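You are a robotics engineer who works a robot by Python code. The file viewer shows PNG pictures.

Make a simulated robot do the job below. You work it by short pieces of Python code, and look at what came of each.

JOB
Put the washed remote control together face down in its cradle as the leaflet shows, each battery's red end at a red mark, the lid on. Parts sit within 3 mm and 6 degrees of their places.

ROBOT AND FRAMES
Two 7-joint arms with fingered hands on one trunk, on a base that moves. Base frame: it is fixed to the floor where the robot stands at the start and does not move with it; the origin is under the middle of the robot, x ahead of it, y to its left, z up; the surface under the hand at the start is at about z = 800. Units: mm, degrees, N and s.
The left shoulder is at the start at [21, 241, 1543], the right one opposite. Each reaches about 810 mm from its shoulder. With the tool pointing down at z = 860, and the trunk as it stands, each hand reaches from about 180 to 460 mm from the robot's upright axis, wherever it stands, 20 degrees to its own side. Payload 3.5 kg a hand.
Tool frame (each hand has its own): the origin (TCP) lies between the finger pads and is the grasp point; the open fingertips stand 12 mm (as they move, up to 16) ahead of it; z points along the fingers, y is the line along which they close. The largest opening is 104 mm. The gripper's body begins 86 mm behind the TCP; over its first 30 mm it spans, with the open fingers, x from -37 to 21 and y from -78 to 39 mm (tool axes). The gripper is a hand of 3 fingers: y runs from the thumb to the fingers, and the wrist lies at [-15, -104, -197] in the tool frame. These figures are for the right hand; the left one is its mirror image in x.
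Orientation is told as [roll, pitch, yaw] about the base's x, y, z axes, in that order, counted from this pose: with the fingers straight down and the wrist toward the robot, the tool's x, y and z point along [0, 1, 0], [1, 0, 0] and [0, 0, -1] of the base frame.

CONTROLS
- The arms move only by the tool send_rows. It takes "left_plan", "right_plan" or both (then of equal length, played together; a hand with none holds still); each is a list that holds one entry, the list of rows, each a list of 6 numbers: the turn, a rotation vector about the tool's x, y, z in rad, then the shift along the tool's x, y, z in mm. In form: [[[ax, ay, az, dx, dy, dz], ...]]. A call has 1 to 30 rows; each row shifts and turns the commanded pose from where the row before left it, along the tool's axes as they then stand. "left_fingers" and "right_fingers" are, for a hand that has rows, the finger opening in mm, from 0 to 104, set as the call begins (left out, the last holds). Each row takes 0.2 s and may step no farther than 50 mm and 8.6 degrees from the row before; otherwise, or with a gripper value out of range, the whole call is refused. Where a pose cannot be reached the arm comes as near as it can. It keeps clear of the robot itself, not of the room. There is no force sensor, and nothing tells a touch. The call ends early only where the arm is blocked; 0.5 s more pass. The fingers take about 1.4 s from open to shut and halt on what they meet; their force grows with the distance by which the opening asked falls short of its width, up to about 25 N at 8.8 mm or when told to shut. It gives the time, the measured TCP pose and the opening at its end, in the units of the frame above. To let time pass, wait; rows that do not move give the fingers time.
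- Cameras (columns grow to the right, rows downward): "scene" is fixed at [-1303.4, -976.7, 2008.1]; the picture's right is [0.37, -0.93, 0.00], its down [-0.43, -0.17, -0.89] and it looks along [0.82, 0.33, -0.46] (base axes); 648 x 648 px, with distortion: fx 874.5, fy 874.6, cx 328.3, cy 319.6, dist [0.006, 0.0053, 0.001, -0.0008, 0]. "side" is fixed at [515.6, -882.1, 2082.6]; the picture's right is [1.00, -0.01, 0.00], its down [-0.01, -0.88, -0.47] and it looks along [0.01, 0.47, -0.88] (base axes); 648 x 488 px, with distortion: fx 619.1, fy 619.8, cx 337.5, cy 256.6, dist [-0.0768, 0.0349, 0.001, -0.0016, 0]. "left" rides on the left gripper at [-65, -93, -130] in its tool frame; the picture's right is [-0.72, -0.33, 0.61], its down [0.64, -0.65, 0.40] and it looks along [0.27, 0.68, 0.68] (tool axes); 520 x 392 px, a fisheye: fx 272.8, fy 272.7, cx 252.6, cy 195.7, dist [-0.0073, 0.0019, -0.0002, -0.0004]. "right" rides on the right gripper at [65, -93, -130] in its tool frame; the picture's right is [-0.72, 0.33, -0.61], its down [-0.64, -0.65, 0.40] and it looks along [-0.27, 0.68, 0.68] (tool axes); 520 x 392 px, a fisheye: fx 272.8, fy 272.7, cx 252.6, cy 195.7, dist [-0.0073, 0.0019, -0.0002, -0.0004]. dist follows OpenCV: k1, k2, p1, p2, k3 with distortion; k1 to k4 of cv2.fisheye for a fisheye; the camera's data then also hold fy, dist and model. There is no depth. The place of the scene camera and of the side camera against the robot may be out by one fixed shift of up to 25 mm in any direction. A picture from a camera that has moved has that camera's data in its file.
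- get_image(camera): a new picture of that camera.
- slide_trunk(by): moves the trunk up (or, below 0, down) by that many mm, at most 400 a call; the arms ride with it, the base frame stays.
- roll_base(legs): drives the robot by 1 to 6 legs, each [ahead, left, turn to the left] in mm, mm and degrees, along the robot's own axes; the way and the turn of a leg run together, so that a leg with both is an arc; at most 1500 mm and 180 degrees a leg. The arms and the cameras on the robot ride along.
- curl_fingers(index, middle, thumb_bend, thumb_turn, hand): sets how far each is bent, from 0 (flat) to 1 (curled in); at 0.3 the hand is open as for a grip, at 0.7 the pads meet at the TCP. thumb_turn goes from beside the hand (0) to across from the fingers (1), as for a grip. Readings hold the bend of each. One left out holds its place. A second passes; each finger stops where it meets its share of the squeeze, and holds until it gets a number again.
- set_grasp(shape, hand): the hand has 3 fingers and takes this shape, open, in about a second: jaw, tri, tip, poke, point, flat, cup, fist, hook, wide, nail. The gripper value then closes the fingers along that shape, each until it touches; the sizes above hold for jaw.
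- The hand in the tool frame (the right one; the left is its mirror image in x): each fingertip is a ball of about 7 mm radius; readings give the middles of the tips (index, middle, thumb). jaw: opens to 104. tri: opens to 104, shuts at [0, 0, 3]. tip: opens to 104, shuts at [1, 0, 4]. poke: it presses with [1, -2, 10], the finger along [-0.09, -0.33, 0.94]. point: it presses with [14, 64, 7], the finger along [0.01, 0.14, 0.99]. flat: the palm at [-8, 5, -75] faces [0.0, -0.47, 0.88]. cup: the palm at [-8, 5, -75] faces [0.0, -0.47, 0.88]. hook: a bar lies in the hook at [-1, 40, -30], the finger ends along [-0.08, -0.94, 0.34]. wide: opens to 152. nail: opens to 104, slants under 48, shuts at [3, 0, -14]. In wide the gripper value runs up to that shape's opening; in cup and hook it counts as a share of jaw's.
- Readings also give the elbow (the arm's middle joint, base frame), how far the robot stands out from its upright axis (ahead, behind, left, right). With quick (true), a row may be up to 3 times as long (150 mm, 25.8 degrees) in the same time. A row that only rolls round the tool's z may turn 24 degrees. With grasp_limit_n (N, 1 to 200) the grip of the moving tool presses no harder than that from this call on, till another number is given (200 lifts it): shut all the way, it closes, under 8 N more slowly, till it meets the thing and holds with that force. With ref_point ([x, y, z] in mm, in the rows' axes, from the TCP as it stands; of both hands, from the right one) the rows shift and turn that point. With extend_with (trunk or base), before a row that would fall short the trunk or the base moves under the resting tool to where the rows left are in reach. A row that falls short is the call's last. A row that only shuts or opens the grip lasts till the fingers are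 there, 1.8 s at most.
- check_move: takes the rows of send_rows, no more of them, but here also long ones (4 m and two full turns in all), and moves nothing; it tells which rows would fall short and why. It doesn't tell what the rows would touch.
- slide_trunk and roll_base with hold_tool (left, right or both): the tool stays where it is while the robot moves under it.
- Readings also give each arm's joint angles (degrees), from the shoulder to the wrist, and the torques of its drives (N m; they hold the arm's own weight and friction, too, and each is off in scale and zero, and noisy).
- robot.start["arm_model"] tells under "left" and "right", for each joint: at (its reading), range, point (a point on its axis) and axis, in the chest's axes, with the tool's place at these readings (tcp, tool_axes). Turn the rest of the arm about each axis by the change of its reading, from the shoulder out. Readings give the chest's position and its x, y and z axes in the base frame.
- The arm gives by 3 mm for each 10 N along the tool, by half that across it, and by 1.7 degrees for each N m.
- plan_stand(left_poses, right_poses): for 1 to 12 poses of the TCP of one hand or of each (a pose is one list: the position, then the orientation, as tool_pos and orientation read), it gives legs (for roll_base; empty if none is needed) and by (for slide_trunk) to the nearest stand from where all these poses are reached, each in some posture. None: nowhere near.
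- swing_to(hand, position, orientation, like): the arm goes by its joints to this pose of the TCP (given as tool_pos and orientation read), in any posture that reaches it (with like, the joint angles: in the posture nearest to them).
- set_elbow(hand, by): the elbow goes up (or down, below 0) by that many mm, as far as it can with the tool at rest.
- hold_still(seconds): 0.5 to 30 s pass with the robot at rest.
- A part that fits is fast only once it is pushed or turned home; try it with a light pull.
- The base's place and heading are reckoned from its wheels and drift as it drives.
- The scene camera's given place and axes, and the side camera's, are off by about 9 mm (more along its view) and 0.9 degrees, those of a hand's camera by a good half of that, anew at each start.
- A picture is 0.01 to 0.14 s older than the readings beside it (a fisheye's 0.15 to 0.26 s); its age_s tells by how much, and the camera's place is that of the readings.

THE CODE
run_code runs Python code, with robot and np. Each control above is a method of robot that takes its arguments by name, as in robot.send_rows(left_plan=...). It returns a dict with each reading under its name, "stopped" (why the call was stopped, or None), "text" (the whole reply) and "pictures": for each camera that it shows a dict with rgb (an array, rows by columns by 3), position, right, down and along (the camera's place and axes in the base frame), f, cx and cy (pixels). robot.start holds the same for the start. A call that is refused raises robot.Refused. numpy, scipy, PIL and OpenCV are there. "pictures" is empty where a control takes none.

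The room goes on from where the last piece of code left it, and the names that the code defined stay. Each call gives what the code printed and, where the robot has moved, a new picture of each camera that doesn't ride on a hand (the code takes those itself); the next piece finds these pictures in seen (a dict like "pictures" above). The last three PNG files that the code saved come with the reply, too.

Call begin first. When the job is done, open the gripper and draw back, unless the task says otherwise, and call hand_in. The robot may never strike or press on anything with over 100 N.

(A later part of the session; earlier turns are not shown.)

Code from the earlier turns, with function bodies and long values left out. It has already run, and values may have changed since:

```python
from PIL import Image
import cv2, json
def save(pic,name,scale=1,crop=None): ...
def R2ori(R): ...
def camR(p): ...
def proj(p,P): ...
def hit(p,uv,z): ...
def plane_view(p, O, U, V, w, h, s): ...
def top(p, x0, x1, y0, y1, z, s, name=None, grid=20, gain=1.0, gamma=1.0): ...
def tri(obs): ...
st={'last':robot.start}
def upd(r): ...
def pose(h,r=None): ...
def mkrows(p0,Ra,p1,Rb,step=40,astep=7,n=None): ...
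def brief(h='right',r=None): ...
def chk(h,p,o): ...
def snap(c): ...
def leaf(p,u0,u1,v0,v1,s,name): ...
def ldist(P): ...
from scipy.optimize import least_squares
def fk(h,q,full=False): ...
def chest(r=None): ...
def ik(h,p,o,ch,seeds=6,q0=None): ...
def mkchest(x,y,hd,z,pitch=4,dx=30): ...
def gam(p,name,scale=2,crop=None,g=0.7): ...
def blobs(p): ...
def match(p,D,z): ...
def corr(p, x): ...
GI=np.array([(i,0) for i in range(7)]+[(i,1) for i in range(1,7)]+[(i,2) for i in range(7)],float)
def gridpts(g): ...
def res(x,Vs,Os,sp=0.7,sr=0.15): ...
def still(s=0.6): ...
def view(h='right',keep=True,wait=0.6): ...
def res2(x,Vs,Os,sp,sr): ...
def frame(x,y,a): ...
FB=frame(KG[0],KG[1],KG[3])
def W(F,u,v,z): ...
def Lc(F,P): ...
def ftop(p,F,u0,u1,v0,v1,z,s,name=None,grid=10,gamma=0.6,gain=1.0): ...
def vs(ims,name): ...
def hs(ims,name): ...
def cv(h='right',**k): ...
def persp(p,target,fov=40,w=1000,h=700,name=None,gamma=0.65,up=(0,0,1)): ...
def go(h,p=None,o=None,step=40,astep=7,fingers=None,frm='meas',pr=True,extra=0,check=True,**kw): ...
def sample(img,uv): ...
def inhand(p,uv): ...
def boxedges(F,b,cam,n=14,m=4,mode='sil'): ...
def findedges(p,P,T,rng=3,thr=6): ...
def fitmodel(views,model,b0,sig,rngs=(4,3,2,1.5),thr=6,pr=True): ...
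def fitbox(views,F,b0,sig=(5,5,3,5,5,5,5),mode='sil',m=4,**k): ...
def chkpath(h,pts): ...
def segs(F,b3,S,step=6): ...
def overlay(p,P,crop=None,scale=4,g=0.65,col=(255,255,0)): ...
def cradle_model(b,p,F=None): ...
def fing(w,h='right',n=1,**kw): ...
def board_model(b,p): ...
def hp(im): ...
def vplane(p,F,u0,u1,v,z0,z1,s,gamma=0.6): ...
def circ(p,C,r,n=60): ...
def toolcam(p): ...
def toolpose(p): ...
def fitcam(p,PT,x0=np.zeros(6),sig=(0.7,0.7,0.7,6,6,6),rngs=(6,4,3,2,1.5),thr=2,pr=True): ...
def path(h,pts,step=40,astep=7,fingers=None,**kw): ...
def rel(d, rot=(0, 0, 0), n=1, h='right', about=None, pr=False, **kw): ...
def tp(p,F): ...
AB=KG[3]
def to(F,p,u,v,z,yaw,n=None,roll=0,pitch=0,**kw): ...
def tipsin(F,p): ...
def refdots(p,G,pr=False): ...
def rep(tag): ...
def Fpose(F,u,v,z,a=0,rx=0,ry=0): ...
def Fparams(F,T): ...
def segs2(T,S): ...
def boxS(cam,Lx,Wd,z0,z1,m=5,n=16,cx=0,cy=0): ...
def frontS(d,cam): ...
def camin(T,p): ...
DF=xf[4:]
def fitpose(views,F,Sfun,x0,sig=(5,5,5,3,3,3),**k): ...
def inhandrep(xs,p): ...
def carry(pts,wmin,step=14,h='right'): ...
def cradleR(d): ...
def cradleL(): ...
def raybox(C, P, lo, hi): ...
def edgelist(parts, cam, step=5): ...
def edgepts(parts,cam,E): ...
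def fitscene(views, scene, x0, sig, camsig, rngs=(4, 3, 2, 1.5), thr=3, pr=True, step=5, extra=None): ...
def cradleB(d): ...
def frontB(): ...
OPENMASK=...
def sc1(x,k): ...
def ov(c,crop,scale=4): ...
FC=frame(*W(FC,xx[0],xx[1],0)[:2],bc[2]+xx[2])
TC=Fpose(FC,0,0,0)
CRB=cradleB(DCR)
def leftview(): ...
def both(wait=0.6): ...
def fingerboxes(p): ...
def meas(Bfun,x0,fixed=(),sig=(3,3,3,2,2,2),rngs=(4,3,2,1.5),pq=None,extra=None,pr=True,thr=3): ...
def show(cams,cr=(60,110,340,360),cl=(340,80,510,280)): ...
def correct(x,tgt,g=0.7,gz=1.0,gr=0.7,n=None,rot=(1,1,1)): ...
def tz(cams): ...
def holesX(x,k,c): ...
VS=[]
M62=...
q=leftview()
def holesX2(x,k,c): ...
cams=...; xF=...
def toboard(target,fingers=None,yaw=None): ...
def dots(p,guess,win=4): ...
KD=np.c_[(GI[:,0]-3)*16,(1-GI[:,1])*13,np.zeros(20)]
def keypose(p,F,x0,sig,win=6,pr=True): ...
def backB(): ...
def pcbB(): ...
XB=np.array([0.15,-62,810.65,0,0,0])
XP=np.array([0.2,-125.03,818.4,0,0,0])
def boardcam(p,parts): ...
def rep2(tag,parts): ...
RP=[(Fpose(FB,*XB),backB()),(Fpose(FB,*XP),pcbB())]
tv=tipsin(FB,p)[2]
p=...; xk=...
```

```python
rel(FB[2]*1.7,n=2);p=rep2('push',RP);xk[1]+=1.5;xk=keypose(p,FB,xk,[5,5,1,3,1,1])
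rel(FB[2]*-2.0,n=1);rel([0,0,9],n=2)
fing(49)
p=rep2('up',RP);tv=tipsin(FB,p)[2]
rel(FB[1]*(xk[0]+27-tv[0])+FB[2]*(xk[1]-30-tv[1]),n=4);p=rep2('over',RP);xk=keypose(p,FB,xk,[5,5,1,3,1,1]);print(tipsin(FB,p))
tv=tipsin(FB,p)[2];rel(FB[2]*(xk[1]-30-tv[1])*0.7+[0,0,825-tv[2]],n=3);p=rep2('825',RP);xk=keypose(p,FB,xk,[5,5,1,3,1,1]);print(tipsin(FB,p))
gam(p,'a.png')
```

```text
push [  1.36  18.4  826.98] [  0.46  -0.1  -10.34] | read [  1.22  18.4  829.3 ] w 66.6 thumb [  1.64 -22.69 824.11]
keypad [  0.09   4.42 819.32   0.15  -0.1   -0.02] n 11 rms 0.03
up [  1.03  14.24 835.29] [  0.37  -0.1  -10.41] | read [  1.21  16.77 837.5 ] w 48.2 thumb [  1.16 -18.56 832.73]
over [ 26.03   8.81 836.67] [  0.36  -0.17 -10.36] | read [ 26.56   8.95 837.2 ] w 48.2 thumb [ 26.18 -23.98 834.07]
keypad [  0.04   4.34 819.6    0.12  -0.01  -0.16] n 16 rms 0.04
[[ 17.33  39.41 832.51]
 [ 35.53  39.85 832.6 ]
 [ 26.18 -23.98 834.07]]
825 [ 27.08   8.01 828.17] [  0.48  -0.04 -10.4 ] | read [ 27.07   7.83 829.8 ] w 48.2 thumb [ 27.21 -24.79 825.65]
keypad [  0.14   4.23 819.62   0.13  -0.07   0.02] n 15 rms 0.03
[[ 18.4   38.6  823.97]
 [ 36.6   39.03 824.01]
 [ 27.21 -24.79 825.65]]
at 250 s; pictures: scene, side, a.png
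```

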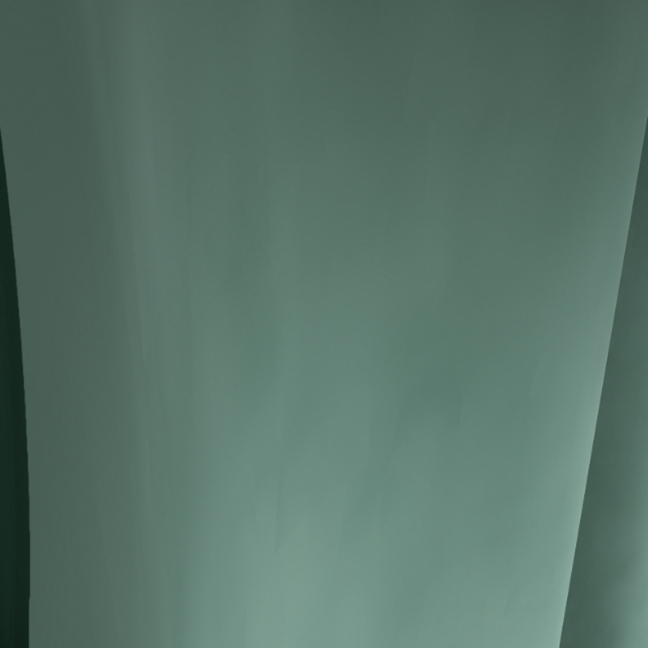

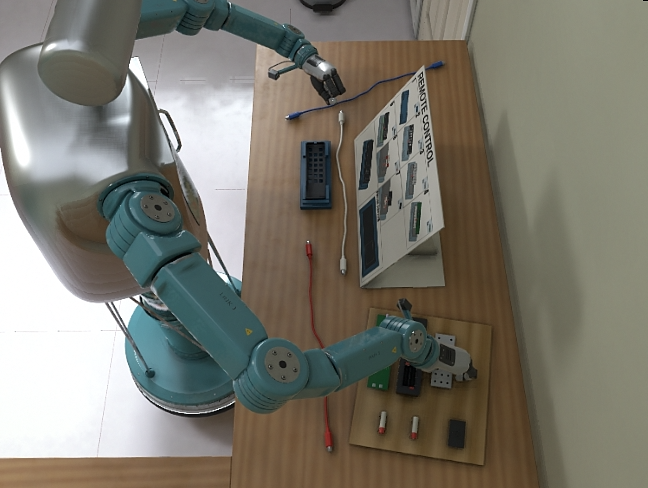

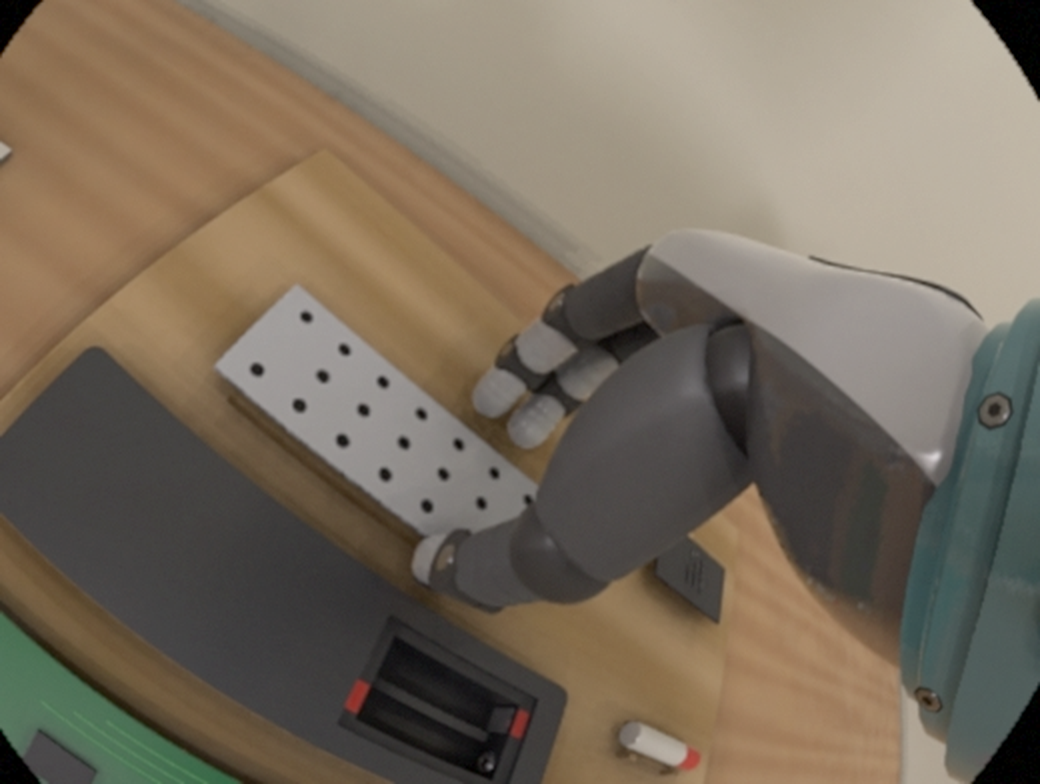

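```python
rel(FB[2]*-1.0);P,Rt=toolpose(p)
rel([0,0,821.3-P[2]],n=4);p=rep2('down',RP);xk=keypose(p,FB,xk,[5,5,1,3,1,1]);print(tipsin(FB,p))
fing(30,grasp_limit_n=5);p=rep2('closed',RP);xk[1]+=1;xk=keypose(p,FB,xk,[5,5,2,3,3,3]);print(tipsin(FB,p))
def ih(x,p,F):
    T=Fpose(F,*x);P,Rt=toolpose(p);print('   in hand',Rt.T@(T[0]-P),'w',st['last']['right_width'])
ih(xk,p,FB)
for i in range(2):
    rel([0,0,2.0],n=2);p=rep2('lift',RP);xk[2]+=1.5;xk=keypose(p,FB,xk,[5,5,2,3,3,3]);ih(xk,p,FB)
    if st['last']['right_width']<35: break
gam(p,'a.png')
```

```text
down [ 26.36   7.33 820.91] [  0.45  -0.12 -10.39] | read [ 26.02   6.92 821.7 ] w 48.2 thumb [ 26.5  -25.47 818.34]
keypad [  0.12   4.35 819.62   0.25   0.05   0.01] n 15 rms 0.03
[[ 17.68  37.92 816.74]
 [ 35.88  38.35 816.8 ]
 [ 26.5  -25.47 818.34]]
closed [ 26.55   7.36 821.29] [  0.43  -0.11 -10.39] | read [ 26.22   6.96 822.1 ] w 37.6 thumb [ 26.67 -20.94 818.03]
keypad [ -0.16   5.29 819.99   1.28   0.14  -0.46] n 16 rms 0.04
[[ 17.37  32.15 817.4 ]
 [ 35.67  32.38 817.37]
 [ 26.67 -20.94 818.03]]
   in hand [26.7  -2.03  1.5 ] w 37.6
lift [ 26.48   7.42 822.28] [  0.43  -0.08 -10.37] | read [ 25.66   7.77 823.2 ] w 37.6 thumb [ 26.61 -20.87 819.04]
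keypad [ -0.29   5.43 820.65   1.19   0.09  -1.22] n 16 rms 0.03
   in hand [26.76 -1.94  1.83] w 37.6
lift [ 26.54   7.31 824.62] [  0.4   -0.13 -10.4 ] | read [ 25.95   7.32 825.5 ] w 37.6 thumb [ 26.66 -20.99 821.35]
keypad [ -0.26   5.37 822.41   1.09   0.27  -2.51] n 16 rms 0.04
   in hand [26.79 -1.9   2.39] w 37.6
at 257 s; pictures: scene, side, a.png
```

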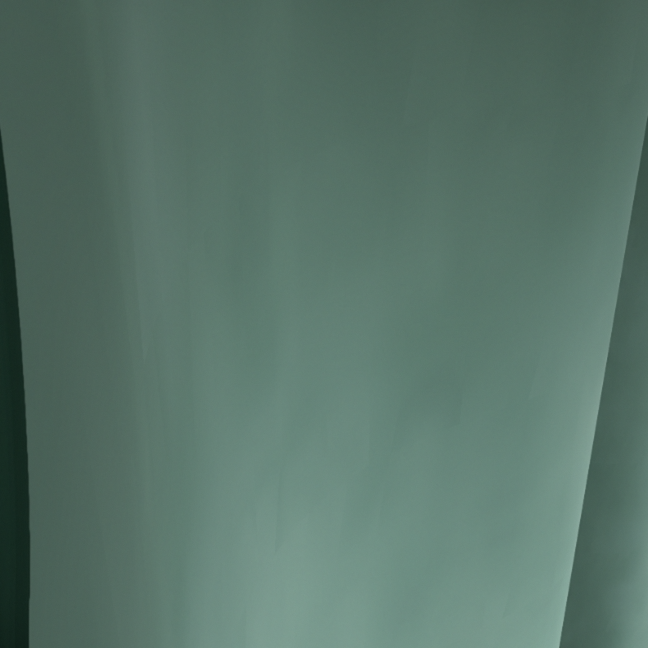

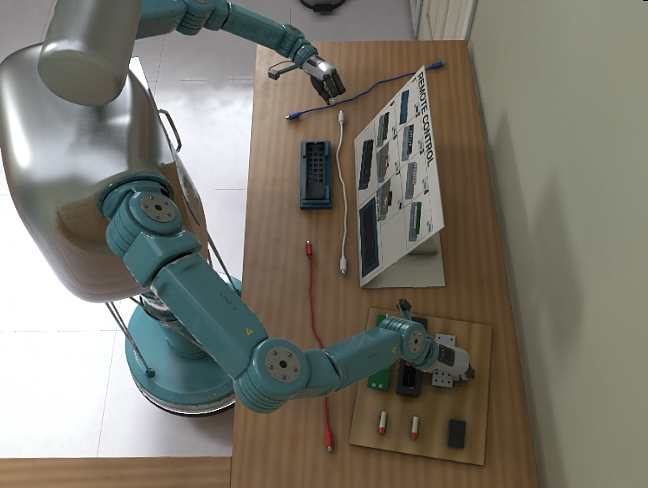

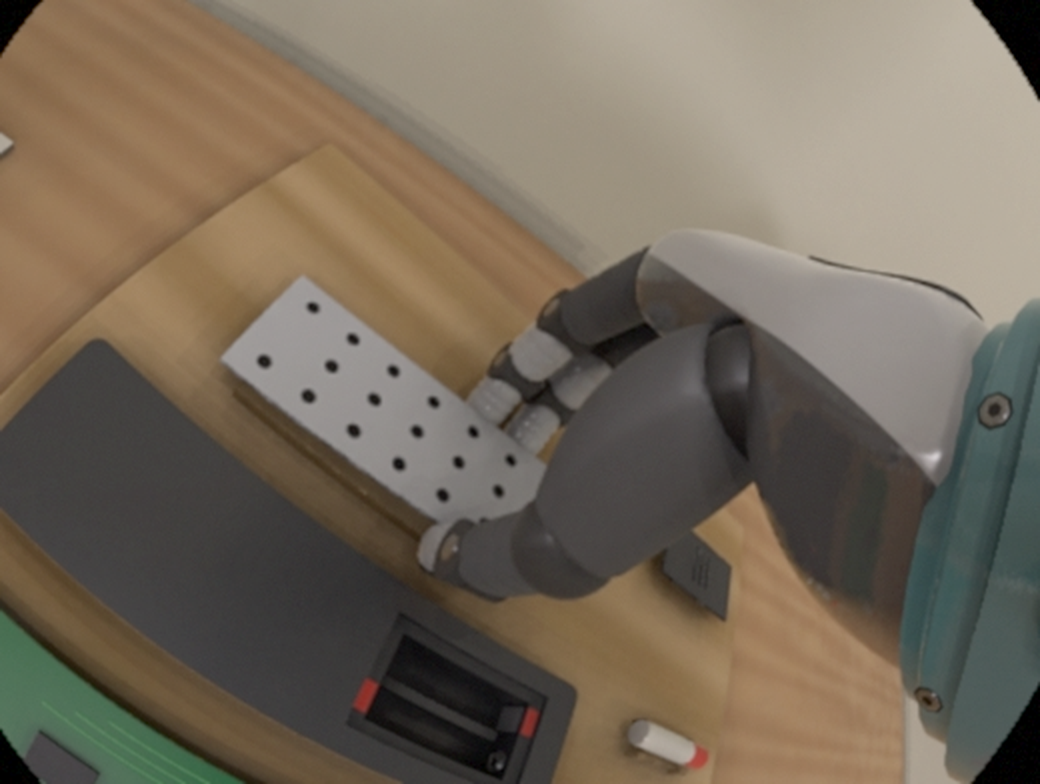

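```python
for i in range(4):
    rel([0,0,2.5],n=2);p=rep2('lift',RP);xk[2]+=2;xk=keypose(p,FB,xk,[5,5,2,3,3,3]);ih(xk,p,FB)
    if st['last']['right_width']<35 or xk[5]<-10: break
still(3);p=rep2('wait',RP);xk=keypose(p,FB,xk,[5,5,2,3,3,3]);ih(xk,p,FB)
gam(p,'a.png')
```

```text
lift [ 27.     7.44 827.2 ] [  0.48  -0.12 -10.35] | read [ 27.32   8.69 828.2 ] w 37.6 thumb [ 27.14 -20.85 823.94]
keypad [  0.21   5.5  824.99   1.13   0.3   -2.51] n 16 rms 0.04
   in hand [26.78 -1.88  2.42] w 37.6
lift [ 27.1    7.37 829.27] [  0.55  -0.19 -10.38] | read [ 25.91   6.39 829.6 ] w 37.5 thumb [ 26.33 -21.22 826.18]
keypad [  0.14   6.05 825.99   0.08  -0.04  -4.85] n 16 rms 0.04
   in hand [26.93 -1.28  3.54] w 37.5
lift [ 25.84   6.68 831.71] [  0.42  -0.2  -10.42] | read [ 25.27   7.7  831.2 ] w 37.5 thumb [ 25.06 -21.91 828.62]
keypad [ -1.11   5.38 828.36   0.03  -0.03  -5.02] n 16 rms 0.04
   in hand [26.93 -1.28  3.54] w 37.5
lift [ 25.43   6.81 835.92] [  0.46  -0.18 -10.36] | read [ 24.78   7.   835.9 ] w 29.3 thumb [ 25.85 -13.98 832.85]
keypad [ -0.76   5.87 831.27  -2.27 -24.33  -6.76] n 14 rms 3.24
   in hand [26.15 -0.89  4.86] w 29.3
wait [ 25.49   6.79 835.85] [  0.45  -0.17 -10.37] | read [ 24.8   6.9 835.8] w 31.2 thumb [ 25.22 -15.8  833.08]
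keypad [  0.73  12.38 816.2   -0.77 -27.62  -2.04] n 11 rms 2.09
   in hand [24.6   5.58 19.86] w 31.2
at 266 s; pictures: scene, side, a.png
```

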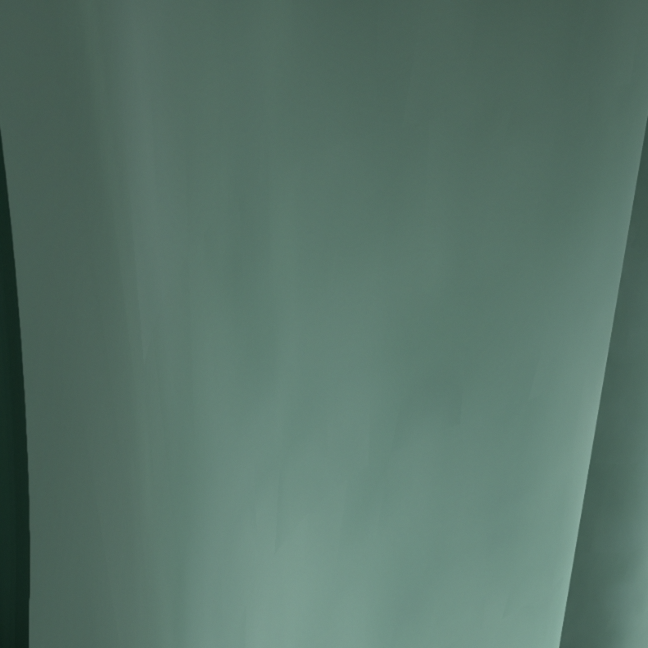

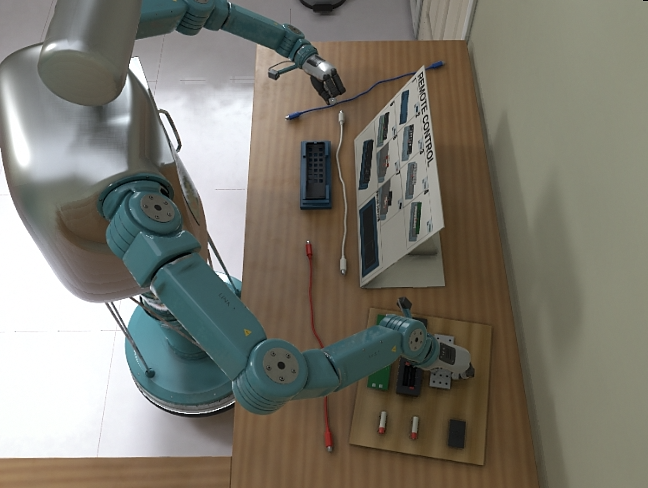

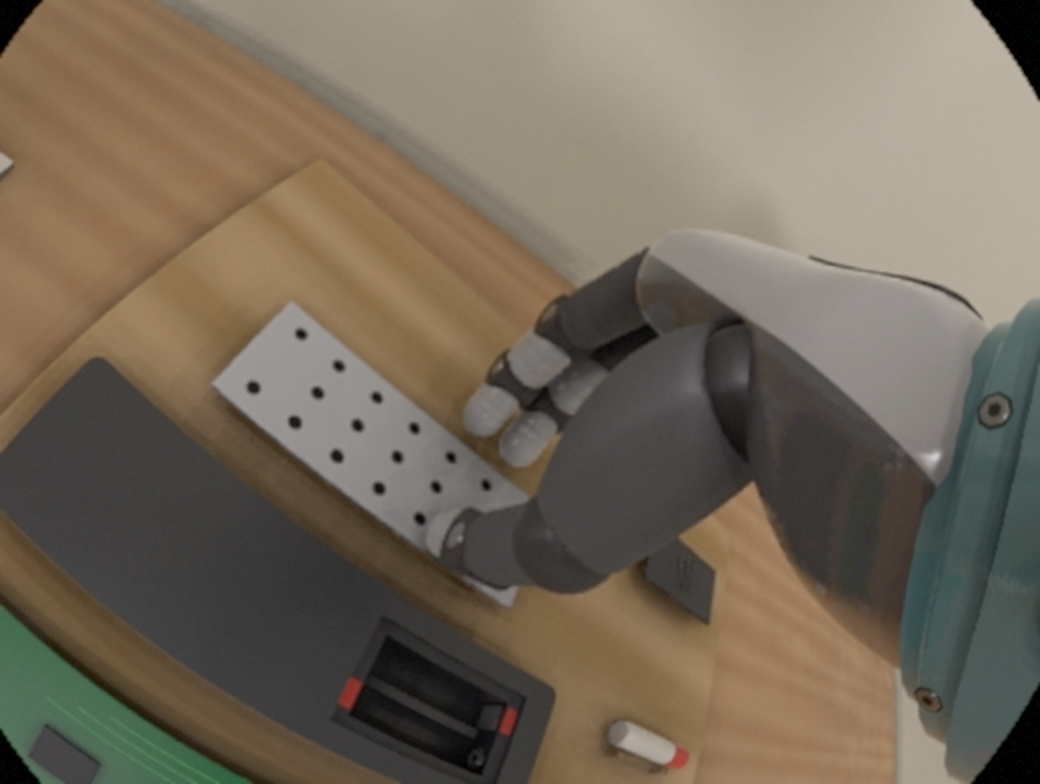

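```python
fing(50,grasp_limit_n=200)
p=rep2('open',RP)
uv,t,n=match(p,Fpose(FB,0,4,820)[0]+KD@Fpose(FB,0,4,820)[1].T,819.8);print(t,n)
xk=keypose(p,FB,[0,3,819.7,0,0,0],[5,5,1,3,2,2]);xk=keypose(p,FB,xk,[5,5,2,3,3,3])
ftop(p,FB,-90,100,-60,50,819.7,5,'a.png')
```

```text
open [ 25.47   6.8  835.85] [  0.45  -0.17 -10.37] | read [ 24.8   6.9 835.8] w 49.3 thumb [ 25.91 -26.79 832.35]
[-1.89 -0.26] 12
keypad [  0.5    1.52 820.98   0.38   0.14  -0.01] n 15 rms 0.04
keypad [  0.5    1.5  821.     0.38   0.13  -0.  ] n 15 rms 0.04
at 267 s; pictures: scene, side, a.png
```

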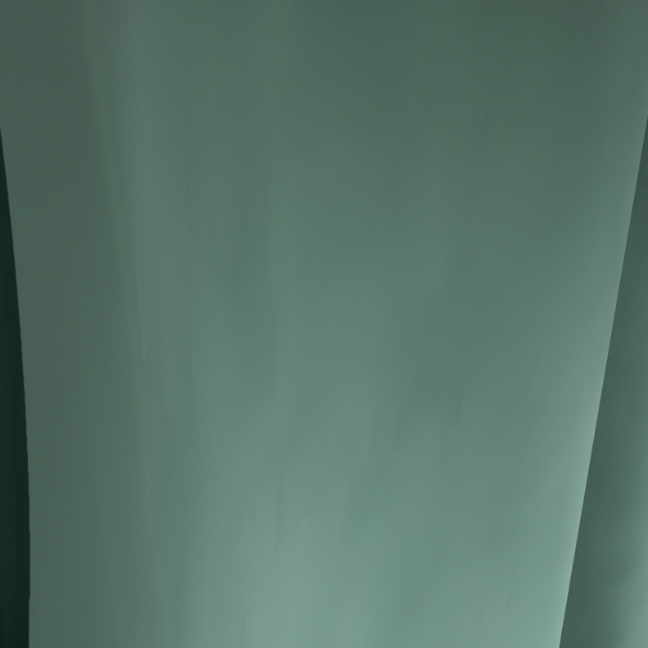

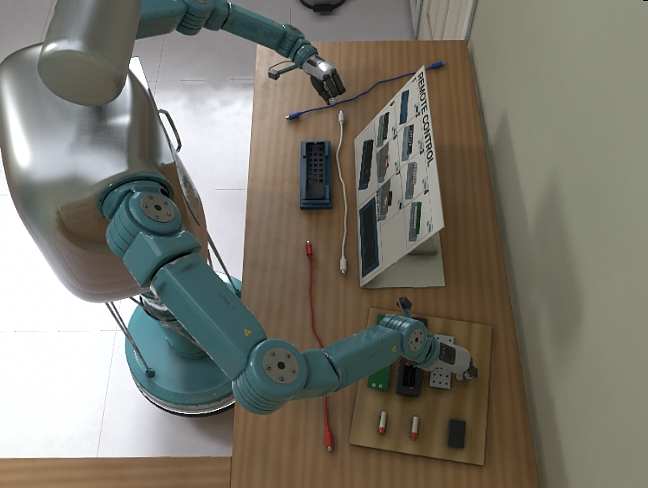

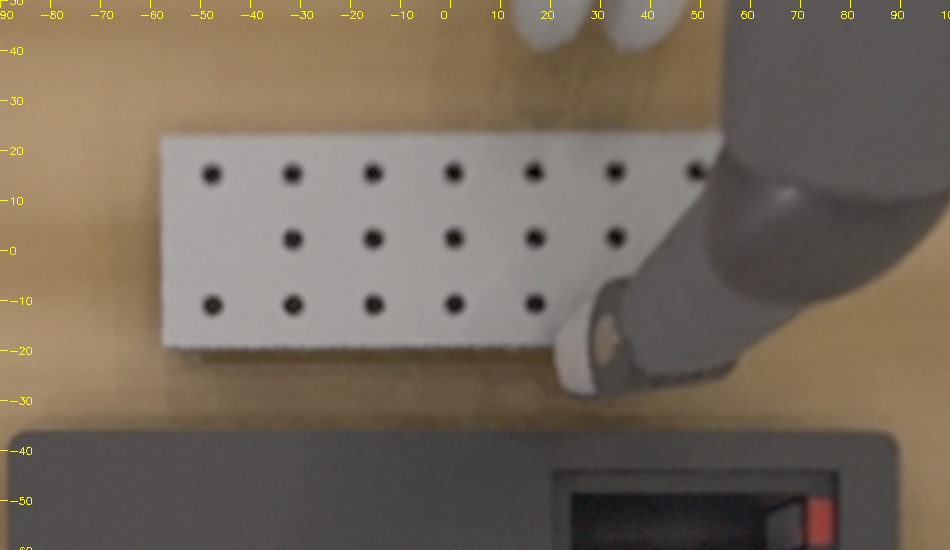

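```python
def rk(tag,xk,sig=(5,5,2,3,3,3)):
    p=rep2(tag,RP);xk=keypose(p,FB,xk,sig);t=tipsin(FB,p);print('   tips rel keypad top',t[2]-xk[:3],t[0]-xk[:3],t[1]-xk[:3]);return p,xk,t[2]-xk[:3]
t=tipsin(FB,p)[2]-xk[:3]
rel(FB[1]*(1-t[0])+FB[2]*(-29.2-t[1]),n=4);p,xk,t=rk('mid',xk-[0,0,1,0,0,0])
rel(FB[2]*(-29.2-t[1])*0.7+[0,0,4.8-t[2]],n=3);p,xk,t=rk('low',xk)
rel(FB[2]*(-27-t[1]+4.8-xk[1]),n=4);p,xk,t=rk('pushed',xk+[0,2.5,0,0,0,0])
gam(p,'a.png')
```

```text
mid [  2.42   6.51 834.04] [  0.41  -0.1  -10.4 ] | read [  2.8    5.47 834.4 ] w 49.3 thumb [  2.85 -27.08 830.58]
keypad [  1.74   1.98 819.58   0.28   0.02  -0.08] n 11 rms 0.03
   tips rel keypad top [  1.11 -29.06  11.  ] [-7.28 37.03 11.37] [ 9.21 36.45  9.95]
low [  0.58   5.94 829.62] [  0.51  -0.12 -10.33] | read [  1.34   6.73 829.1 ] w 49.3 thumb [  1.04 -27.66 826.15]
keypad [  0.08   1.44 821.13   0.38   0.06  -0.03] n 11 rms 0.04
   tips rel keypad top [  0.97 -29.1    5.02] [-7.51 36.98  5.43] [ 8.98 36.43  3.98]
pushed [  1.57  11.69 828.17] [  0.44  -0.09 -10.38] | read [ -0.04  12.57 828.8 ] w 50.2 thumb [  2.1  -22.01 824.11]
keypad [  1.7    2.48 821.23   0.14   6.15  -0.13] n 10 rms 0.02
   tips rel keypad top [  0.4  -24.48   2.88] [-8.11 41.7   3.85] [ 8.38 41.13  2.42]
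at 272 s; pictures: scene, side, a.png
```

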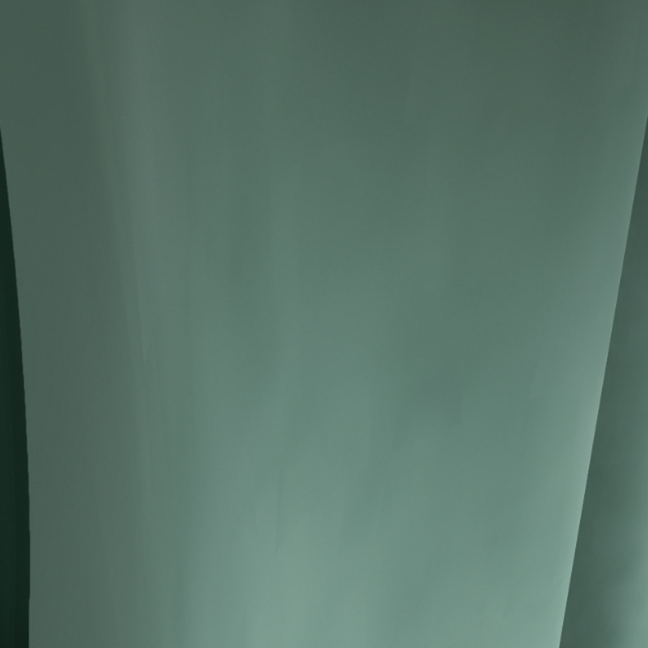

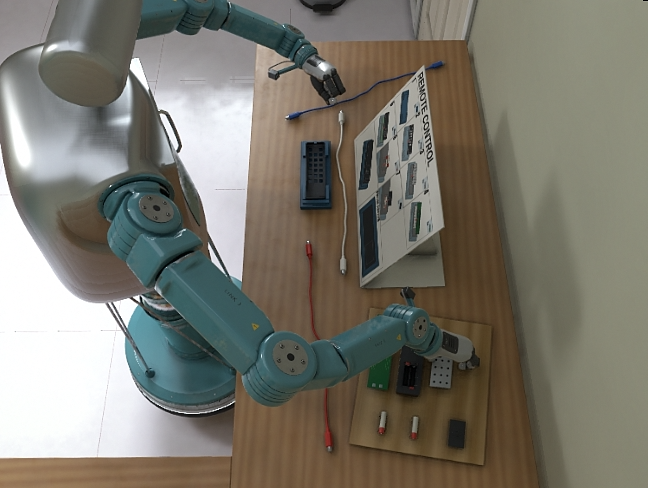

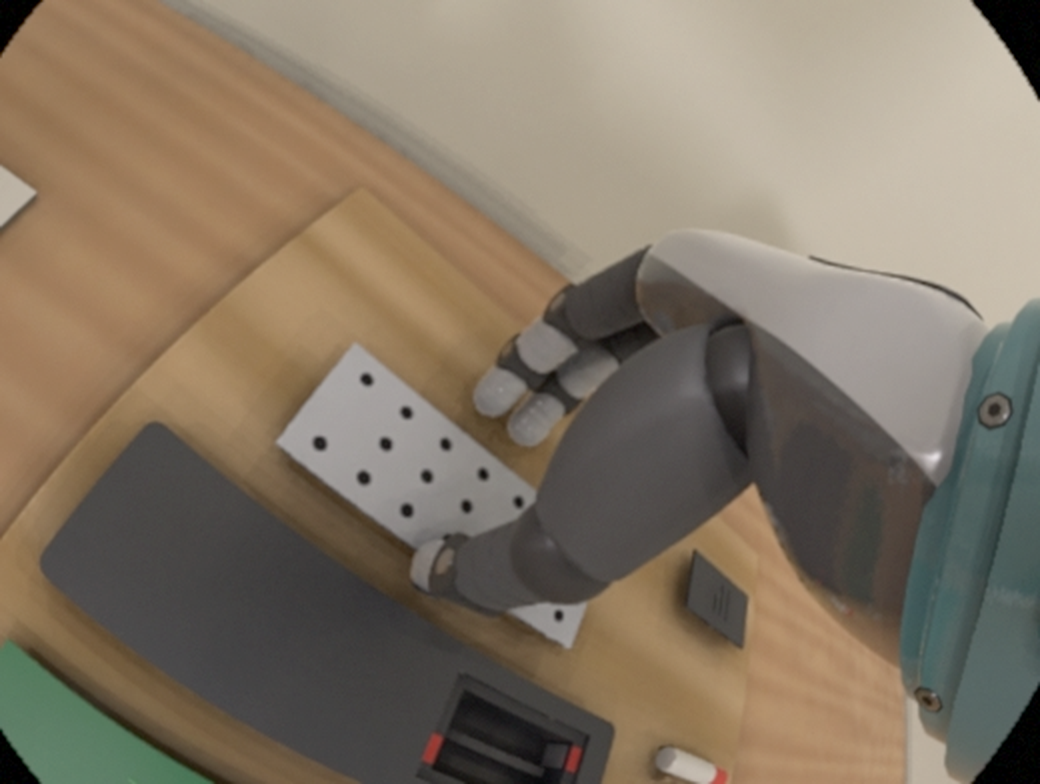

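```python
rel(FB[2]*-5.5+[0,0,0.5],n=3);p,xk,t=rk('back',[1,2,820,0,1,0])
gam(p,'a.png')
```

```text
back [  2.17   6.56 828.36] [  0.49  -0.14 -10.34] | read [  0.67   7.62 829.5 ] w 49.7 thumb [  3.32 -24.93 824.97]
keypad [  1.67   3.31 819.61   0.26   0.09   0.03] n 11 rms 0.03
   tips rel keypad top [  1.65 -28.24   5.36] [-7.51 35.74  5.69] [ 8.98 35.18  4.25]
at 274 s; pictures: scene, side, a.png
```

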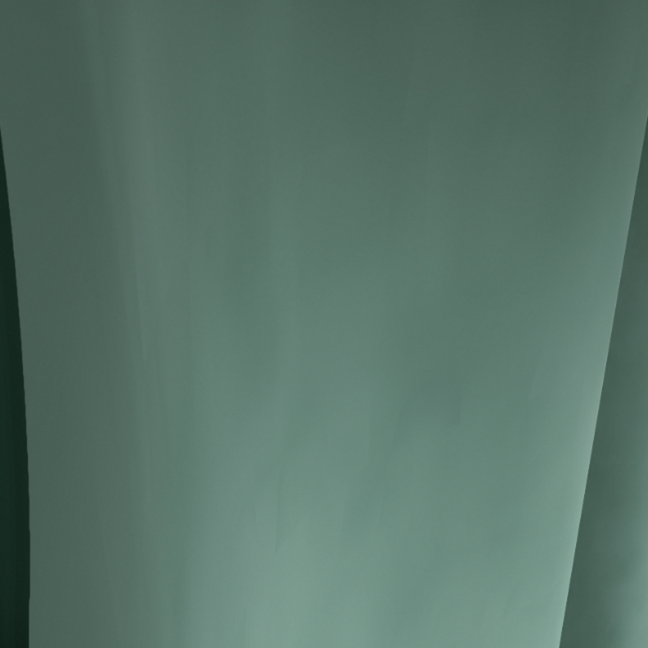

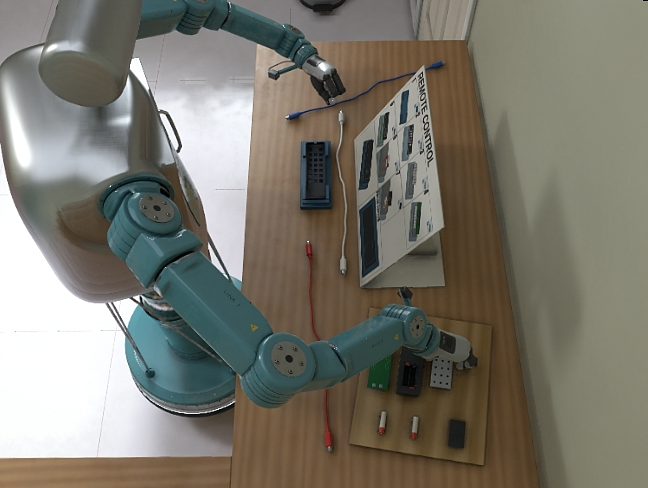

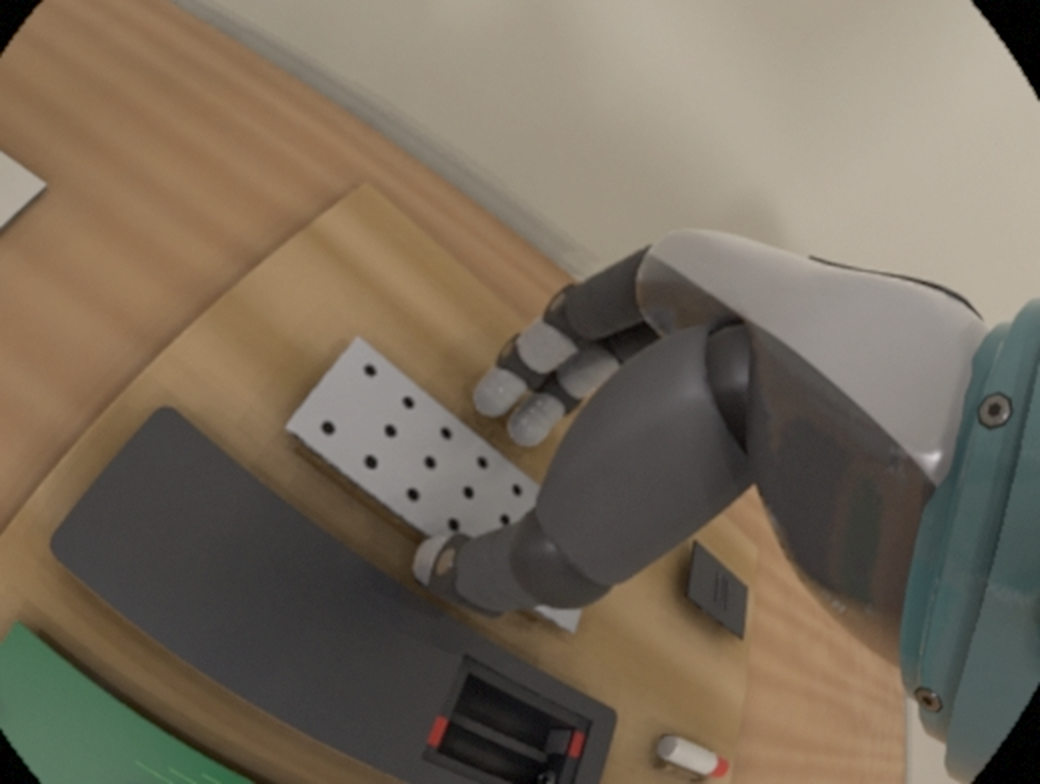

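```python
rel(FB[1]*4+FB[2]*-1.3,n=2);p,xk,t=rk('side',xk)
P,Rt=toolpose(p);rel(FB[2]*np.clip(-29.3-t[1],-1,1)*0.7+[0,0,xk[2]+3.5-P[2]],n=3);p,xk,t=rk('half',xk)
P,Rt=toolpose(p);rel(FB[2]*np.clip(-29.3-t[1],-1,1)*0.7+[0,0,xk[2]+0.3-P[2]],n=2);p,xk,t=rk('down',xk);print(st['last']['right_joint torques'])
fing(37);p,xk,t=rk('closed',xk+[0,1,0,0,0,0]);ih(xk,p,FB)
rel([0,0,3],n=3);p,xk,t=rk('lift',xk+[0,0,2,0,0,0]);ih(xk,p,FB)
gam(p,'a.png')
```

```text
side [  6.67   5.1  828.63] [  0.35  -0.09 -10.45] | read [  6.22   5.09 830.2 ] w 49.7 thumb [  7.78 -26.39 825.28]
keypad [  1.68   3.27 819.52   0.18  -0.02  -0.08] n 11 rms 0.03
   tips rel keypad top [  6.1  -29.66   5.76] [-2.95 34.33  6.01] [13.54 33.74  4.61]
half [  6.73   4.98 822.99] [  0.49  -0.13 -10.42] | read [  5.44   5.45 824.4 ] w 49.7 thumb [  7.83 -26.51 819.61]
keypad [  1.81   3.3  820.04   0.18   0.07   0.02] n 11 rms 0.03
   tips rel keypad top [  6.02 -29.81  -0.43] [-3.05 34.18 -0.11] [13.44 33.6  -1.55]
down [  6.13   5.96 820.33] [  0.52  -0.1  -10.41] | read [  5.86   5.94 821.2 ] w 49.7 thumb [  7.24 -25.53 816.97]
keypad [  1.76   3.23 820.01   0.18  -0.06   0.12] n 12 rms 0.02
   tips rel keypad top [  5.48 -28.76  -3.04] [-3.61 35.23 -2.75] [12.88 34.65 -4.2 ]
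[7.48, 8.97, 3.47, 0.17, -0.39, 0.17, -0.01]
closed [  6.95   4.66 820.05] [  0.46  -0.11 -10.25] | read [  5.14   6.52 819.8 ] w 30.5 thumb [  7.02 -19.04 815.61]
keypad [  3.96   5.42 819.25  -5.78 -19.73  -7.  ] n 10 rms 2.84
   tips rel keypad top [  3.06 -24.45  -3.64] [-5.83 22.61 -3.08] [11.57 22.38 -3.52]
   in hand [2.99 0.77 0.83] w 30.5
lift [  6.71   5.23 823.42] [  0.43  -0.2  -10.36] | read [  5.91   7.88 824.8 ] w 34.9 thumb [  7.34 -21.15 820.43]
keypad [  3.84   7.52 819.93  -3.87 -20.72 -10.83] n 10 rms 2.48
   tips rel keypad top [  3.51 -28.68   0.5 ] [-6.91 22.7   0.06] [11.89 23.05 -0.38]
   in hand [2.84 2.28 3.52] w 34.9
at 282 s; pictures: scene, side, a.png
```

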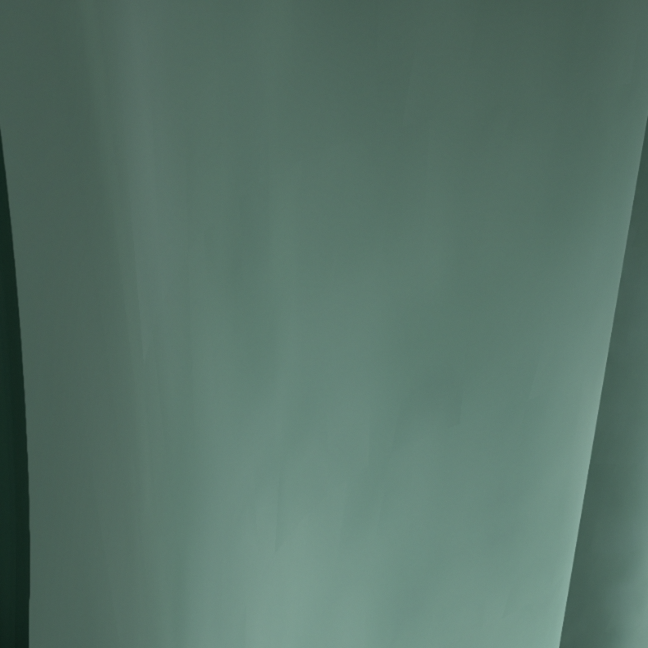

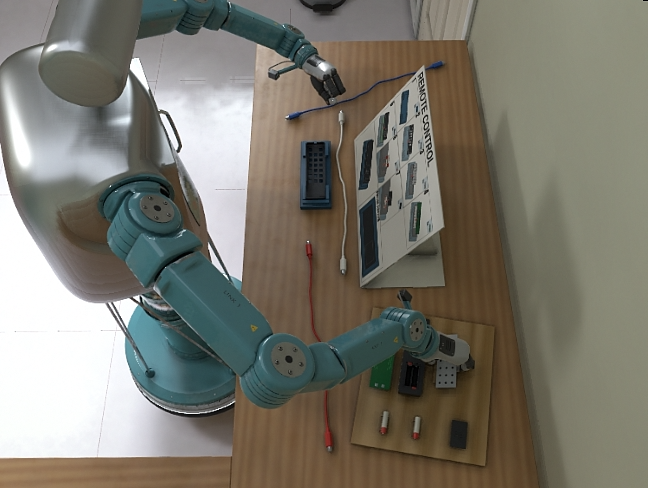

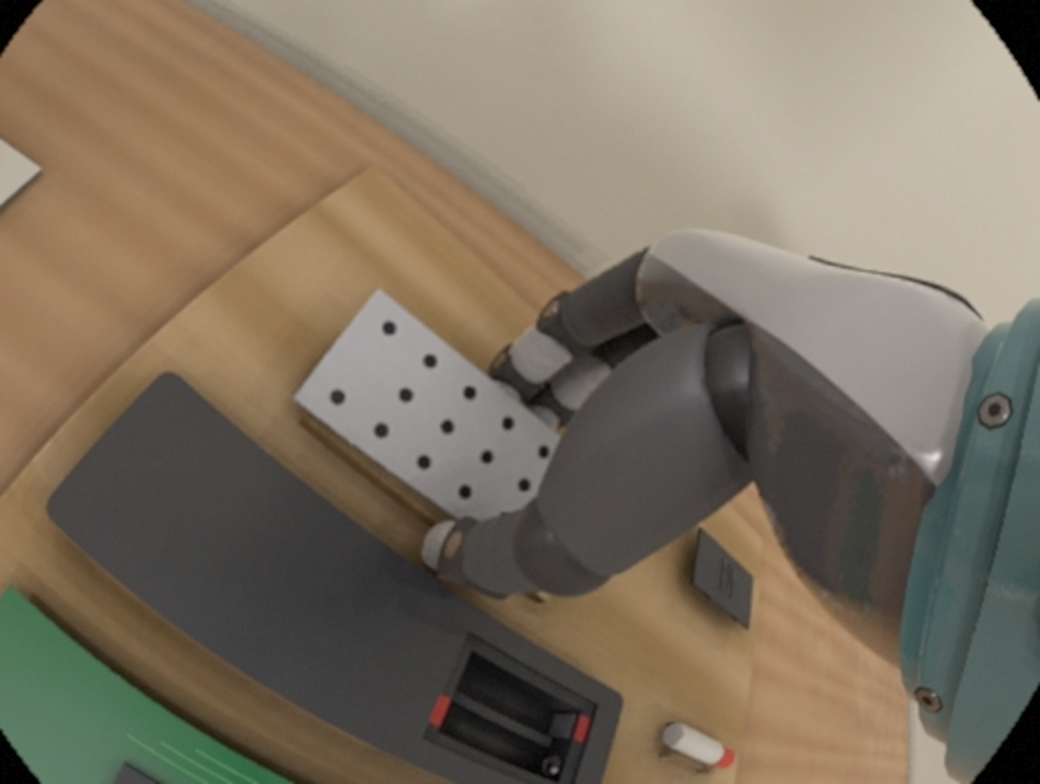

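```python
p=cv(keep=False)
gi=[0,1,2,3,4,7,8,9,10,13,14,15,16]
uv=np.array([(389,327),(430,360),(470,392),(508,423),(543,452),(405,395),(447,426),(487,457),(524,485),(337,397),(381,430),(424,462),(465,491)])/2.-0.25
def keyinit(p,F,idx,uv,x0):
    def f(x): T=Fpose(F,*x);return (proj(p,T[0]+KD[idx]@T[1].T)-uv).ravel()
    s=least_squares(f,x0);print(s.x,np.abs(s.fun).max());return s.x
xk=keyinit(p,FB,gi,uv,[3,8,825,0,10,0]);xk=keypose(p,FB,xk,[5,5,5,5,5,5],win=5);print(tipsin(FB,p),st['last']['right_width'],st['last']['right_bend']);ih(xk,p,FB)
xb,c=fitscene([p],lambda x,k:[(Fpose(FB,*x),backB()),fingerboxes(p)],XB+[0,3,0,0,0,0],[5,5,.3,3,.1,.1],[(0.08,0.7)],rngs=(8,6,4,3,2,1.5))
Image.fromarray(ov(c[0],(0,100,390,392),3)).save('a.png')
save(seen['side'],'b.png',4,(330,290,510,480))
```

```text
[  2.75   8.69 826.12   2.77  23.59   0.42] 0.38788602874376465
keypad [  2.99   9.08 825.76   2.48  23.74  -0.08] n 10 rms 0.02
[[ -2.41  29.7  820.36]
 [ 16.39  30.02 819.93]
 [  7.97 -21.69 820.82]] 34.9 [0.56, 0.56, 0.56, 1.0]
   in hand [ 4.37  4.39 -1.9 ] w 34.9
fit [  0.02 -57.45 810.22  -0.49   0.    -0.04] sd [0.72 0.73 0.28 0.1  0.1  0.09] n 61 med 0.07
at 282 s; pictures: scene, side, a.png, b.png
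```

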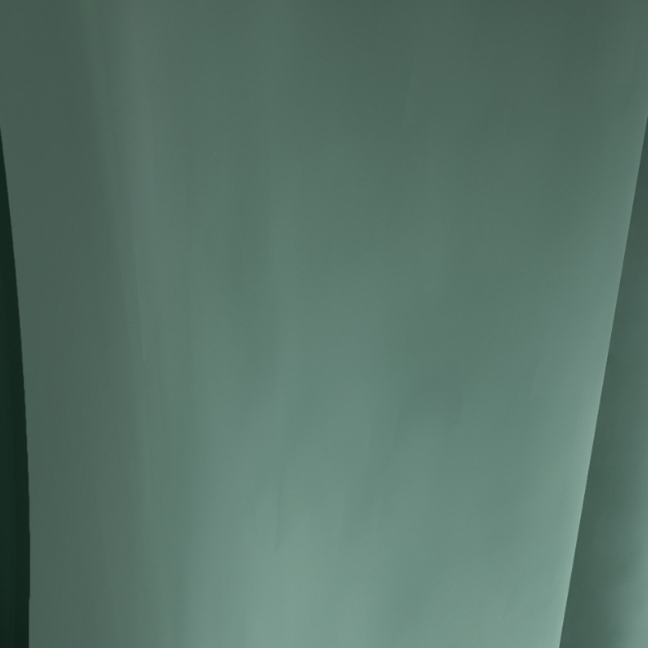

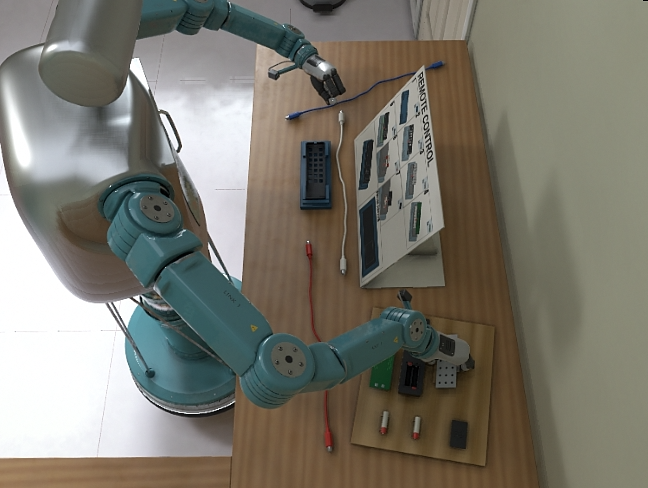

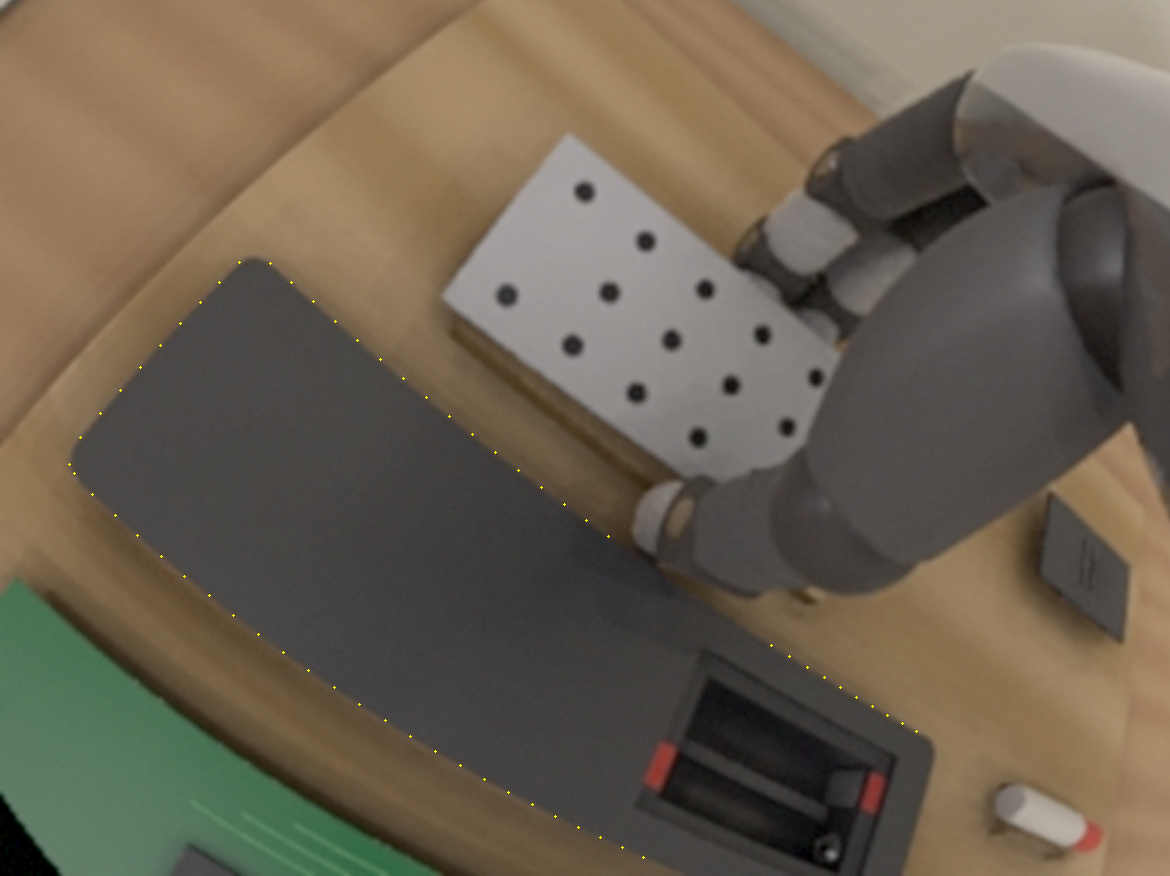

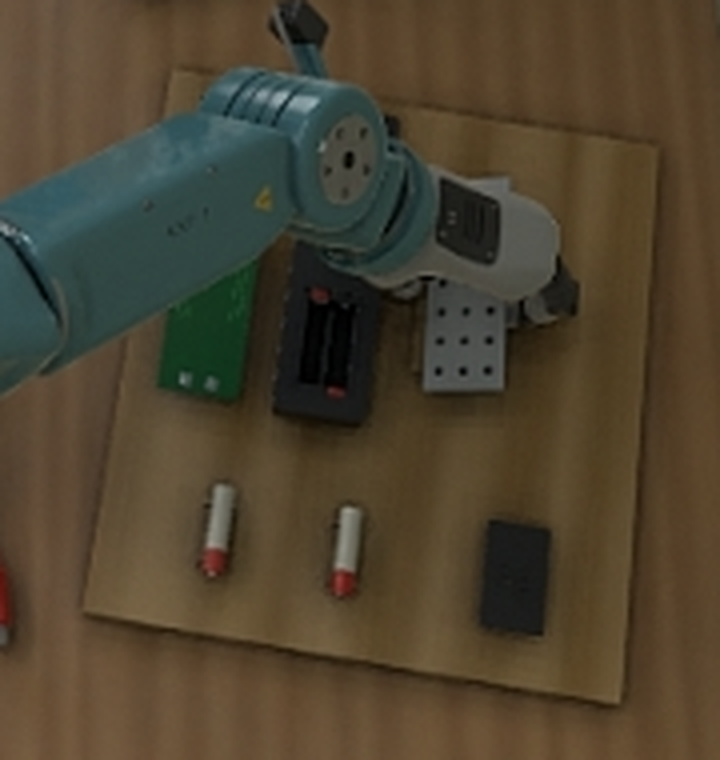

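```python
XB=xb.copy();XB[2]=810.65;XB[4:]=0
RP=[(Fpose(FB,*XB),backB())]
def keysearch(p,F,x0,rx=(-10,0,10,20),dz=(0,),sig=(5,5,5,5,8,5)):
    B=blobs(p);best=[]
    for r_ in rx:
      for z_ in dz:
        for du in (-4,0,4):
          for dv in (-6,-3,0,3,6):
            x=np.array(x0,float)+[du,dv,z_,0,0,0];x[4]=r_;T=Fpose(F,*x);uv=proj(p,T[0]+KD@T[1].T);ok=~inhand(p,uv)
            d=np.linalg.norm(uv[ok][:,None]-B[None],axis=2).min(1);best.append((np.minimum(d,8).mean(),x))
    best.sort(key=lambda a:a[0]);out=[]
    for sc,x in best[:6]:
        for it in range(3):
            T=Fpose(F,*x);uv=proj(p,T[0]+KD@T[1].T);dd=np.linalg.norm(uv[:,None]-B[None],axis=2);k=dd.argmin(1);ok=(dd.min(1)<7)&~inhand(p,uv)
            def f(y): T=Fpose(F,*y);return np.r_[((proj(p,T[0]+KD@T[1].T)-B[k])[ok]).ravel(),(y-x)*0.02]
            s=least_squares(f,x,loss='soft_l1');x=s.x
        out.append((s.cost-ok.sum()*1.0,x))
    out.sort(key=lambda a:a[0]);return keypose(p,F,out[0][1],sig,win=5)
for bnd in (0.52,0.48,0.44):
    upd(robot.curl_fingers(index=bnd,middle=bnd,hand='right'))
    p=rep2('uncurl',RP);xk=keysearch(p,FB,[3,9,822,2,0,0],rx=(0,8,16,24),dz=(-2,2));print(tipsin(FB,p))
gam(p,'a.png')
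```

```text
uncurl [  7.4    4.72 826.6 ] [  0.4   -0.21 -10.42] | read [  5.91   7.88 824.7 ] w 42.4 thumb [  8.01 -21.67 823.6 ]
keypad [  2.93  10.55 826.9    2.52  16.54  -0.1 ] n 11 rms 0.02
[[  1.03  35.33 823.15]
 [ 18.43  33.95 822.73]
 [  8.01 -21.67 823.6 ]]
uncurl [  7.37   4.72 826.59] [  0.4   -0.21 -10.41] | read [  5.91   7.88 824.8 ] w 47.0 thumb [  7.98 -21.67 823.58]
keypad [  3.04  11.61 822.76   1.88   0.09  -0.03] n 12 rms 0.03
[[  0.89  39.42 822.46]
 [ 18.29  40.45 822.74]
 [  7.98 -21.67 823.58]]
uncurl [  7.38   4.71 826.63] [  0.4   -0.21 -10.42] | read [  5.91   7.88 824.8 ] w 53.1 thumb [  7.49 -21.78 823.63]
keypad [  3.07  11.6  822.79   1.85   0.1   -0.04] n 12 rms 0.03
[[  1.    45.51 822.73]
 [ 18.8   45.53 823.31]
 [  7.49 -21.78 823.63]]
at 287 s; pictures: scene, side, a.png
```

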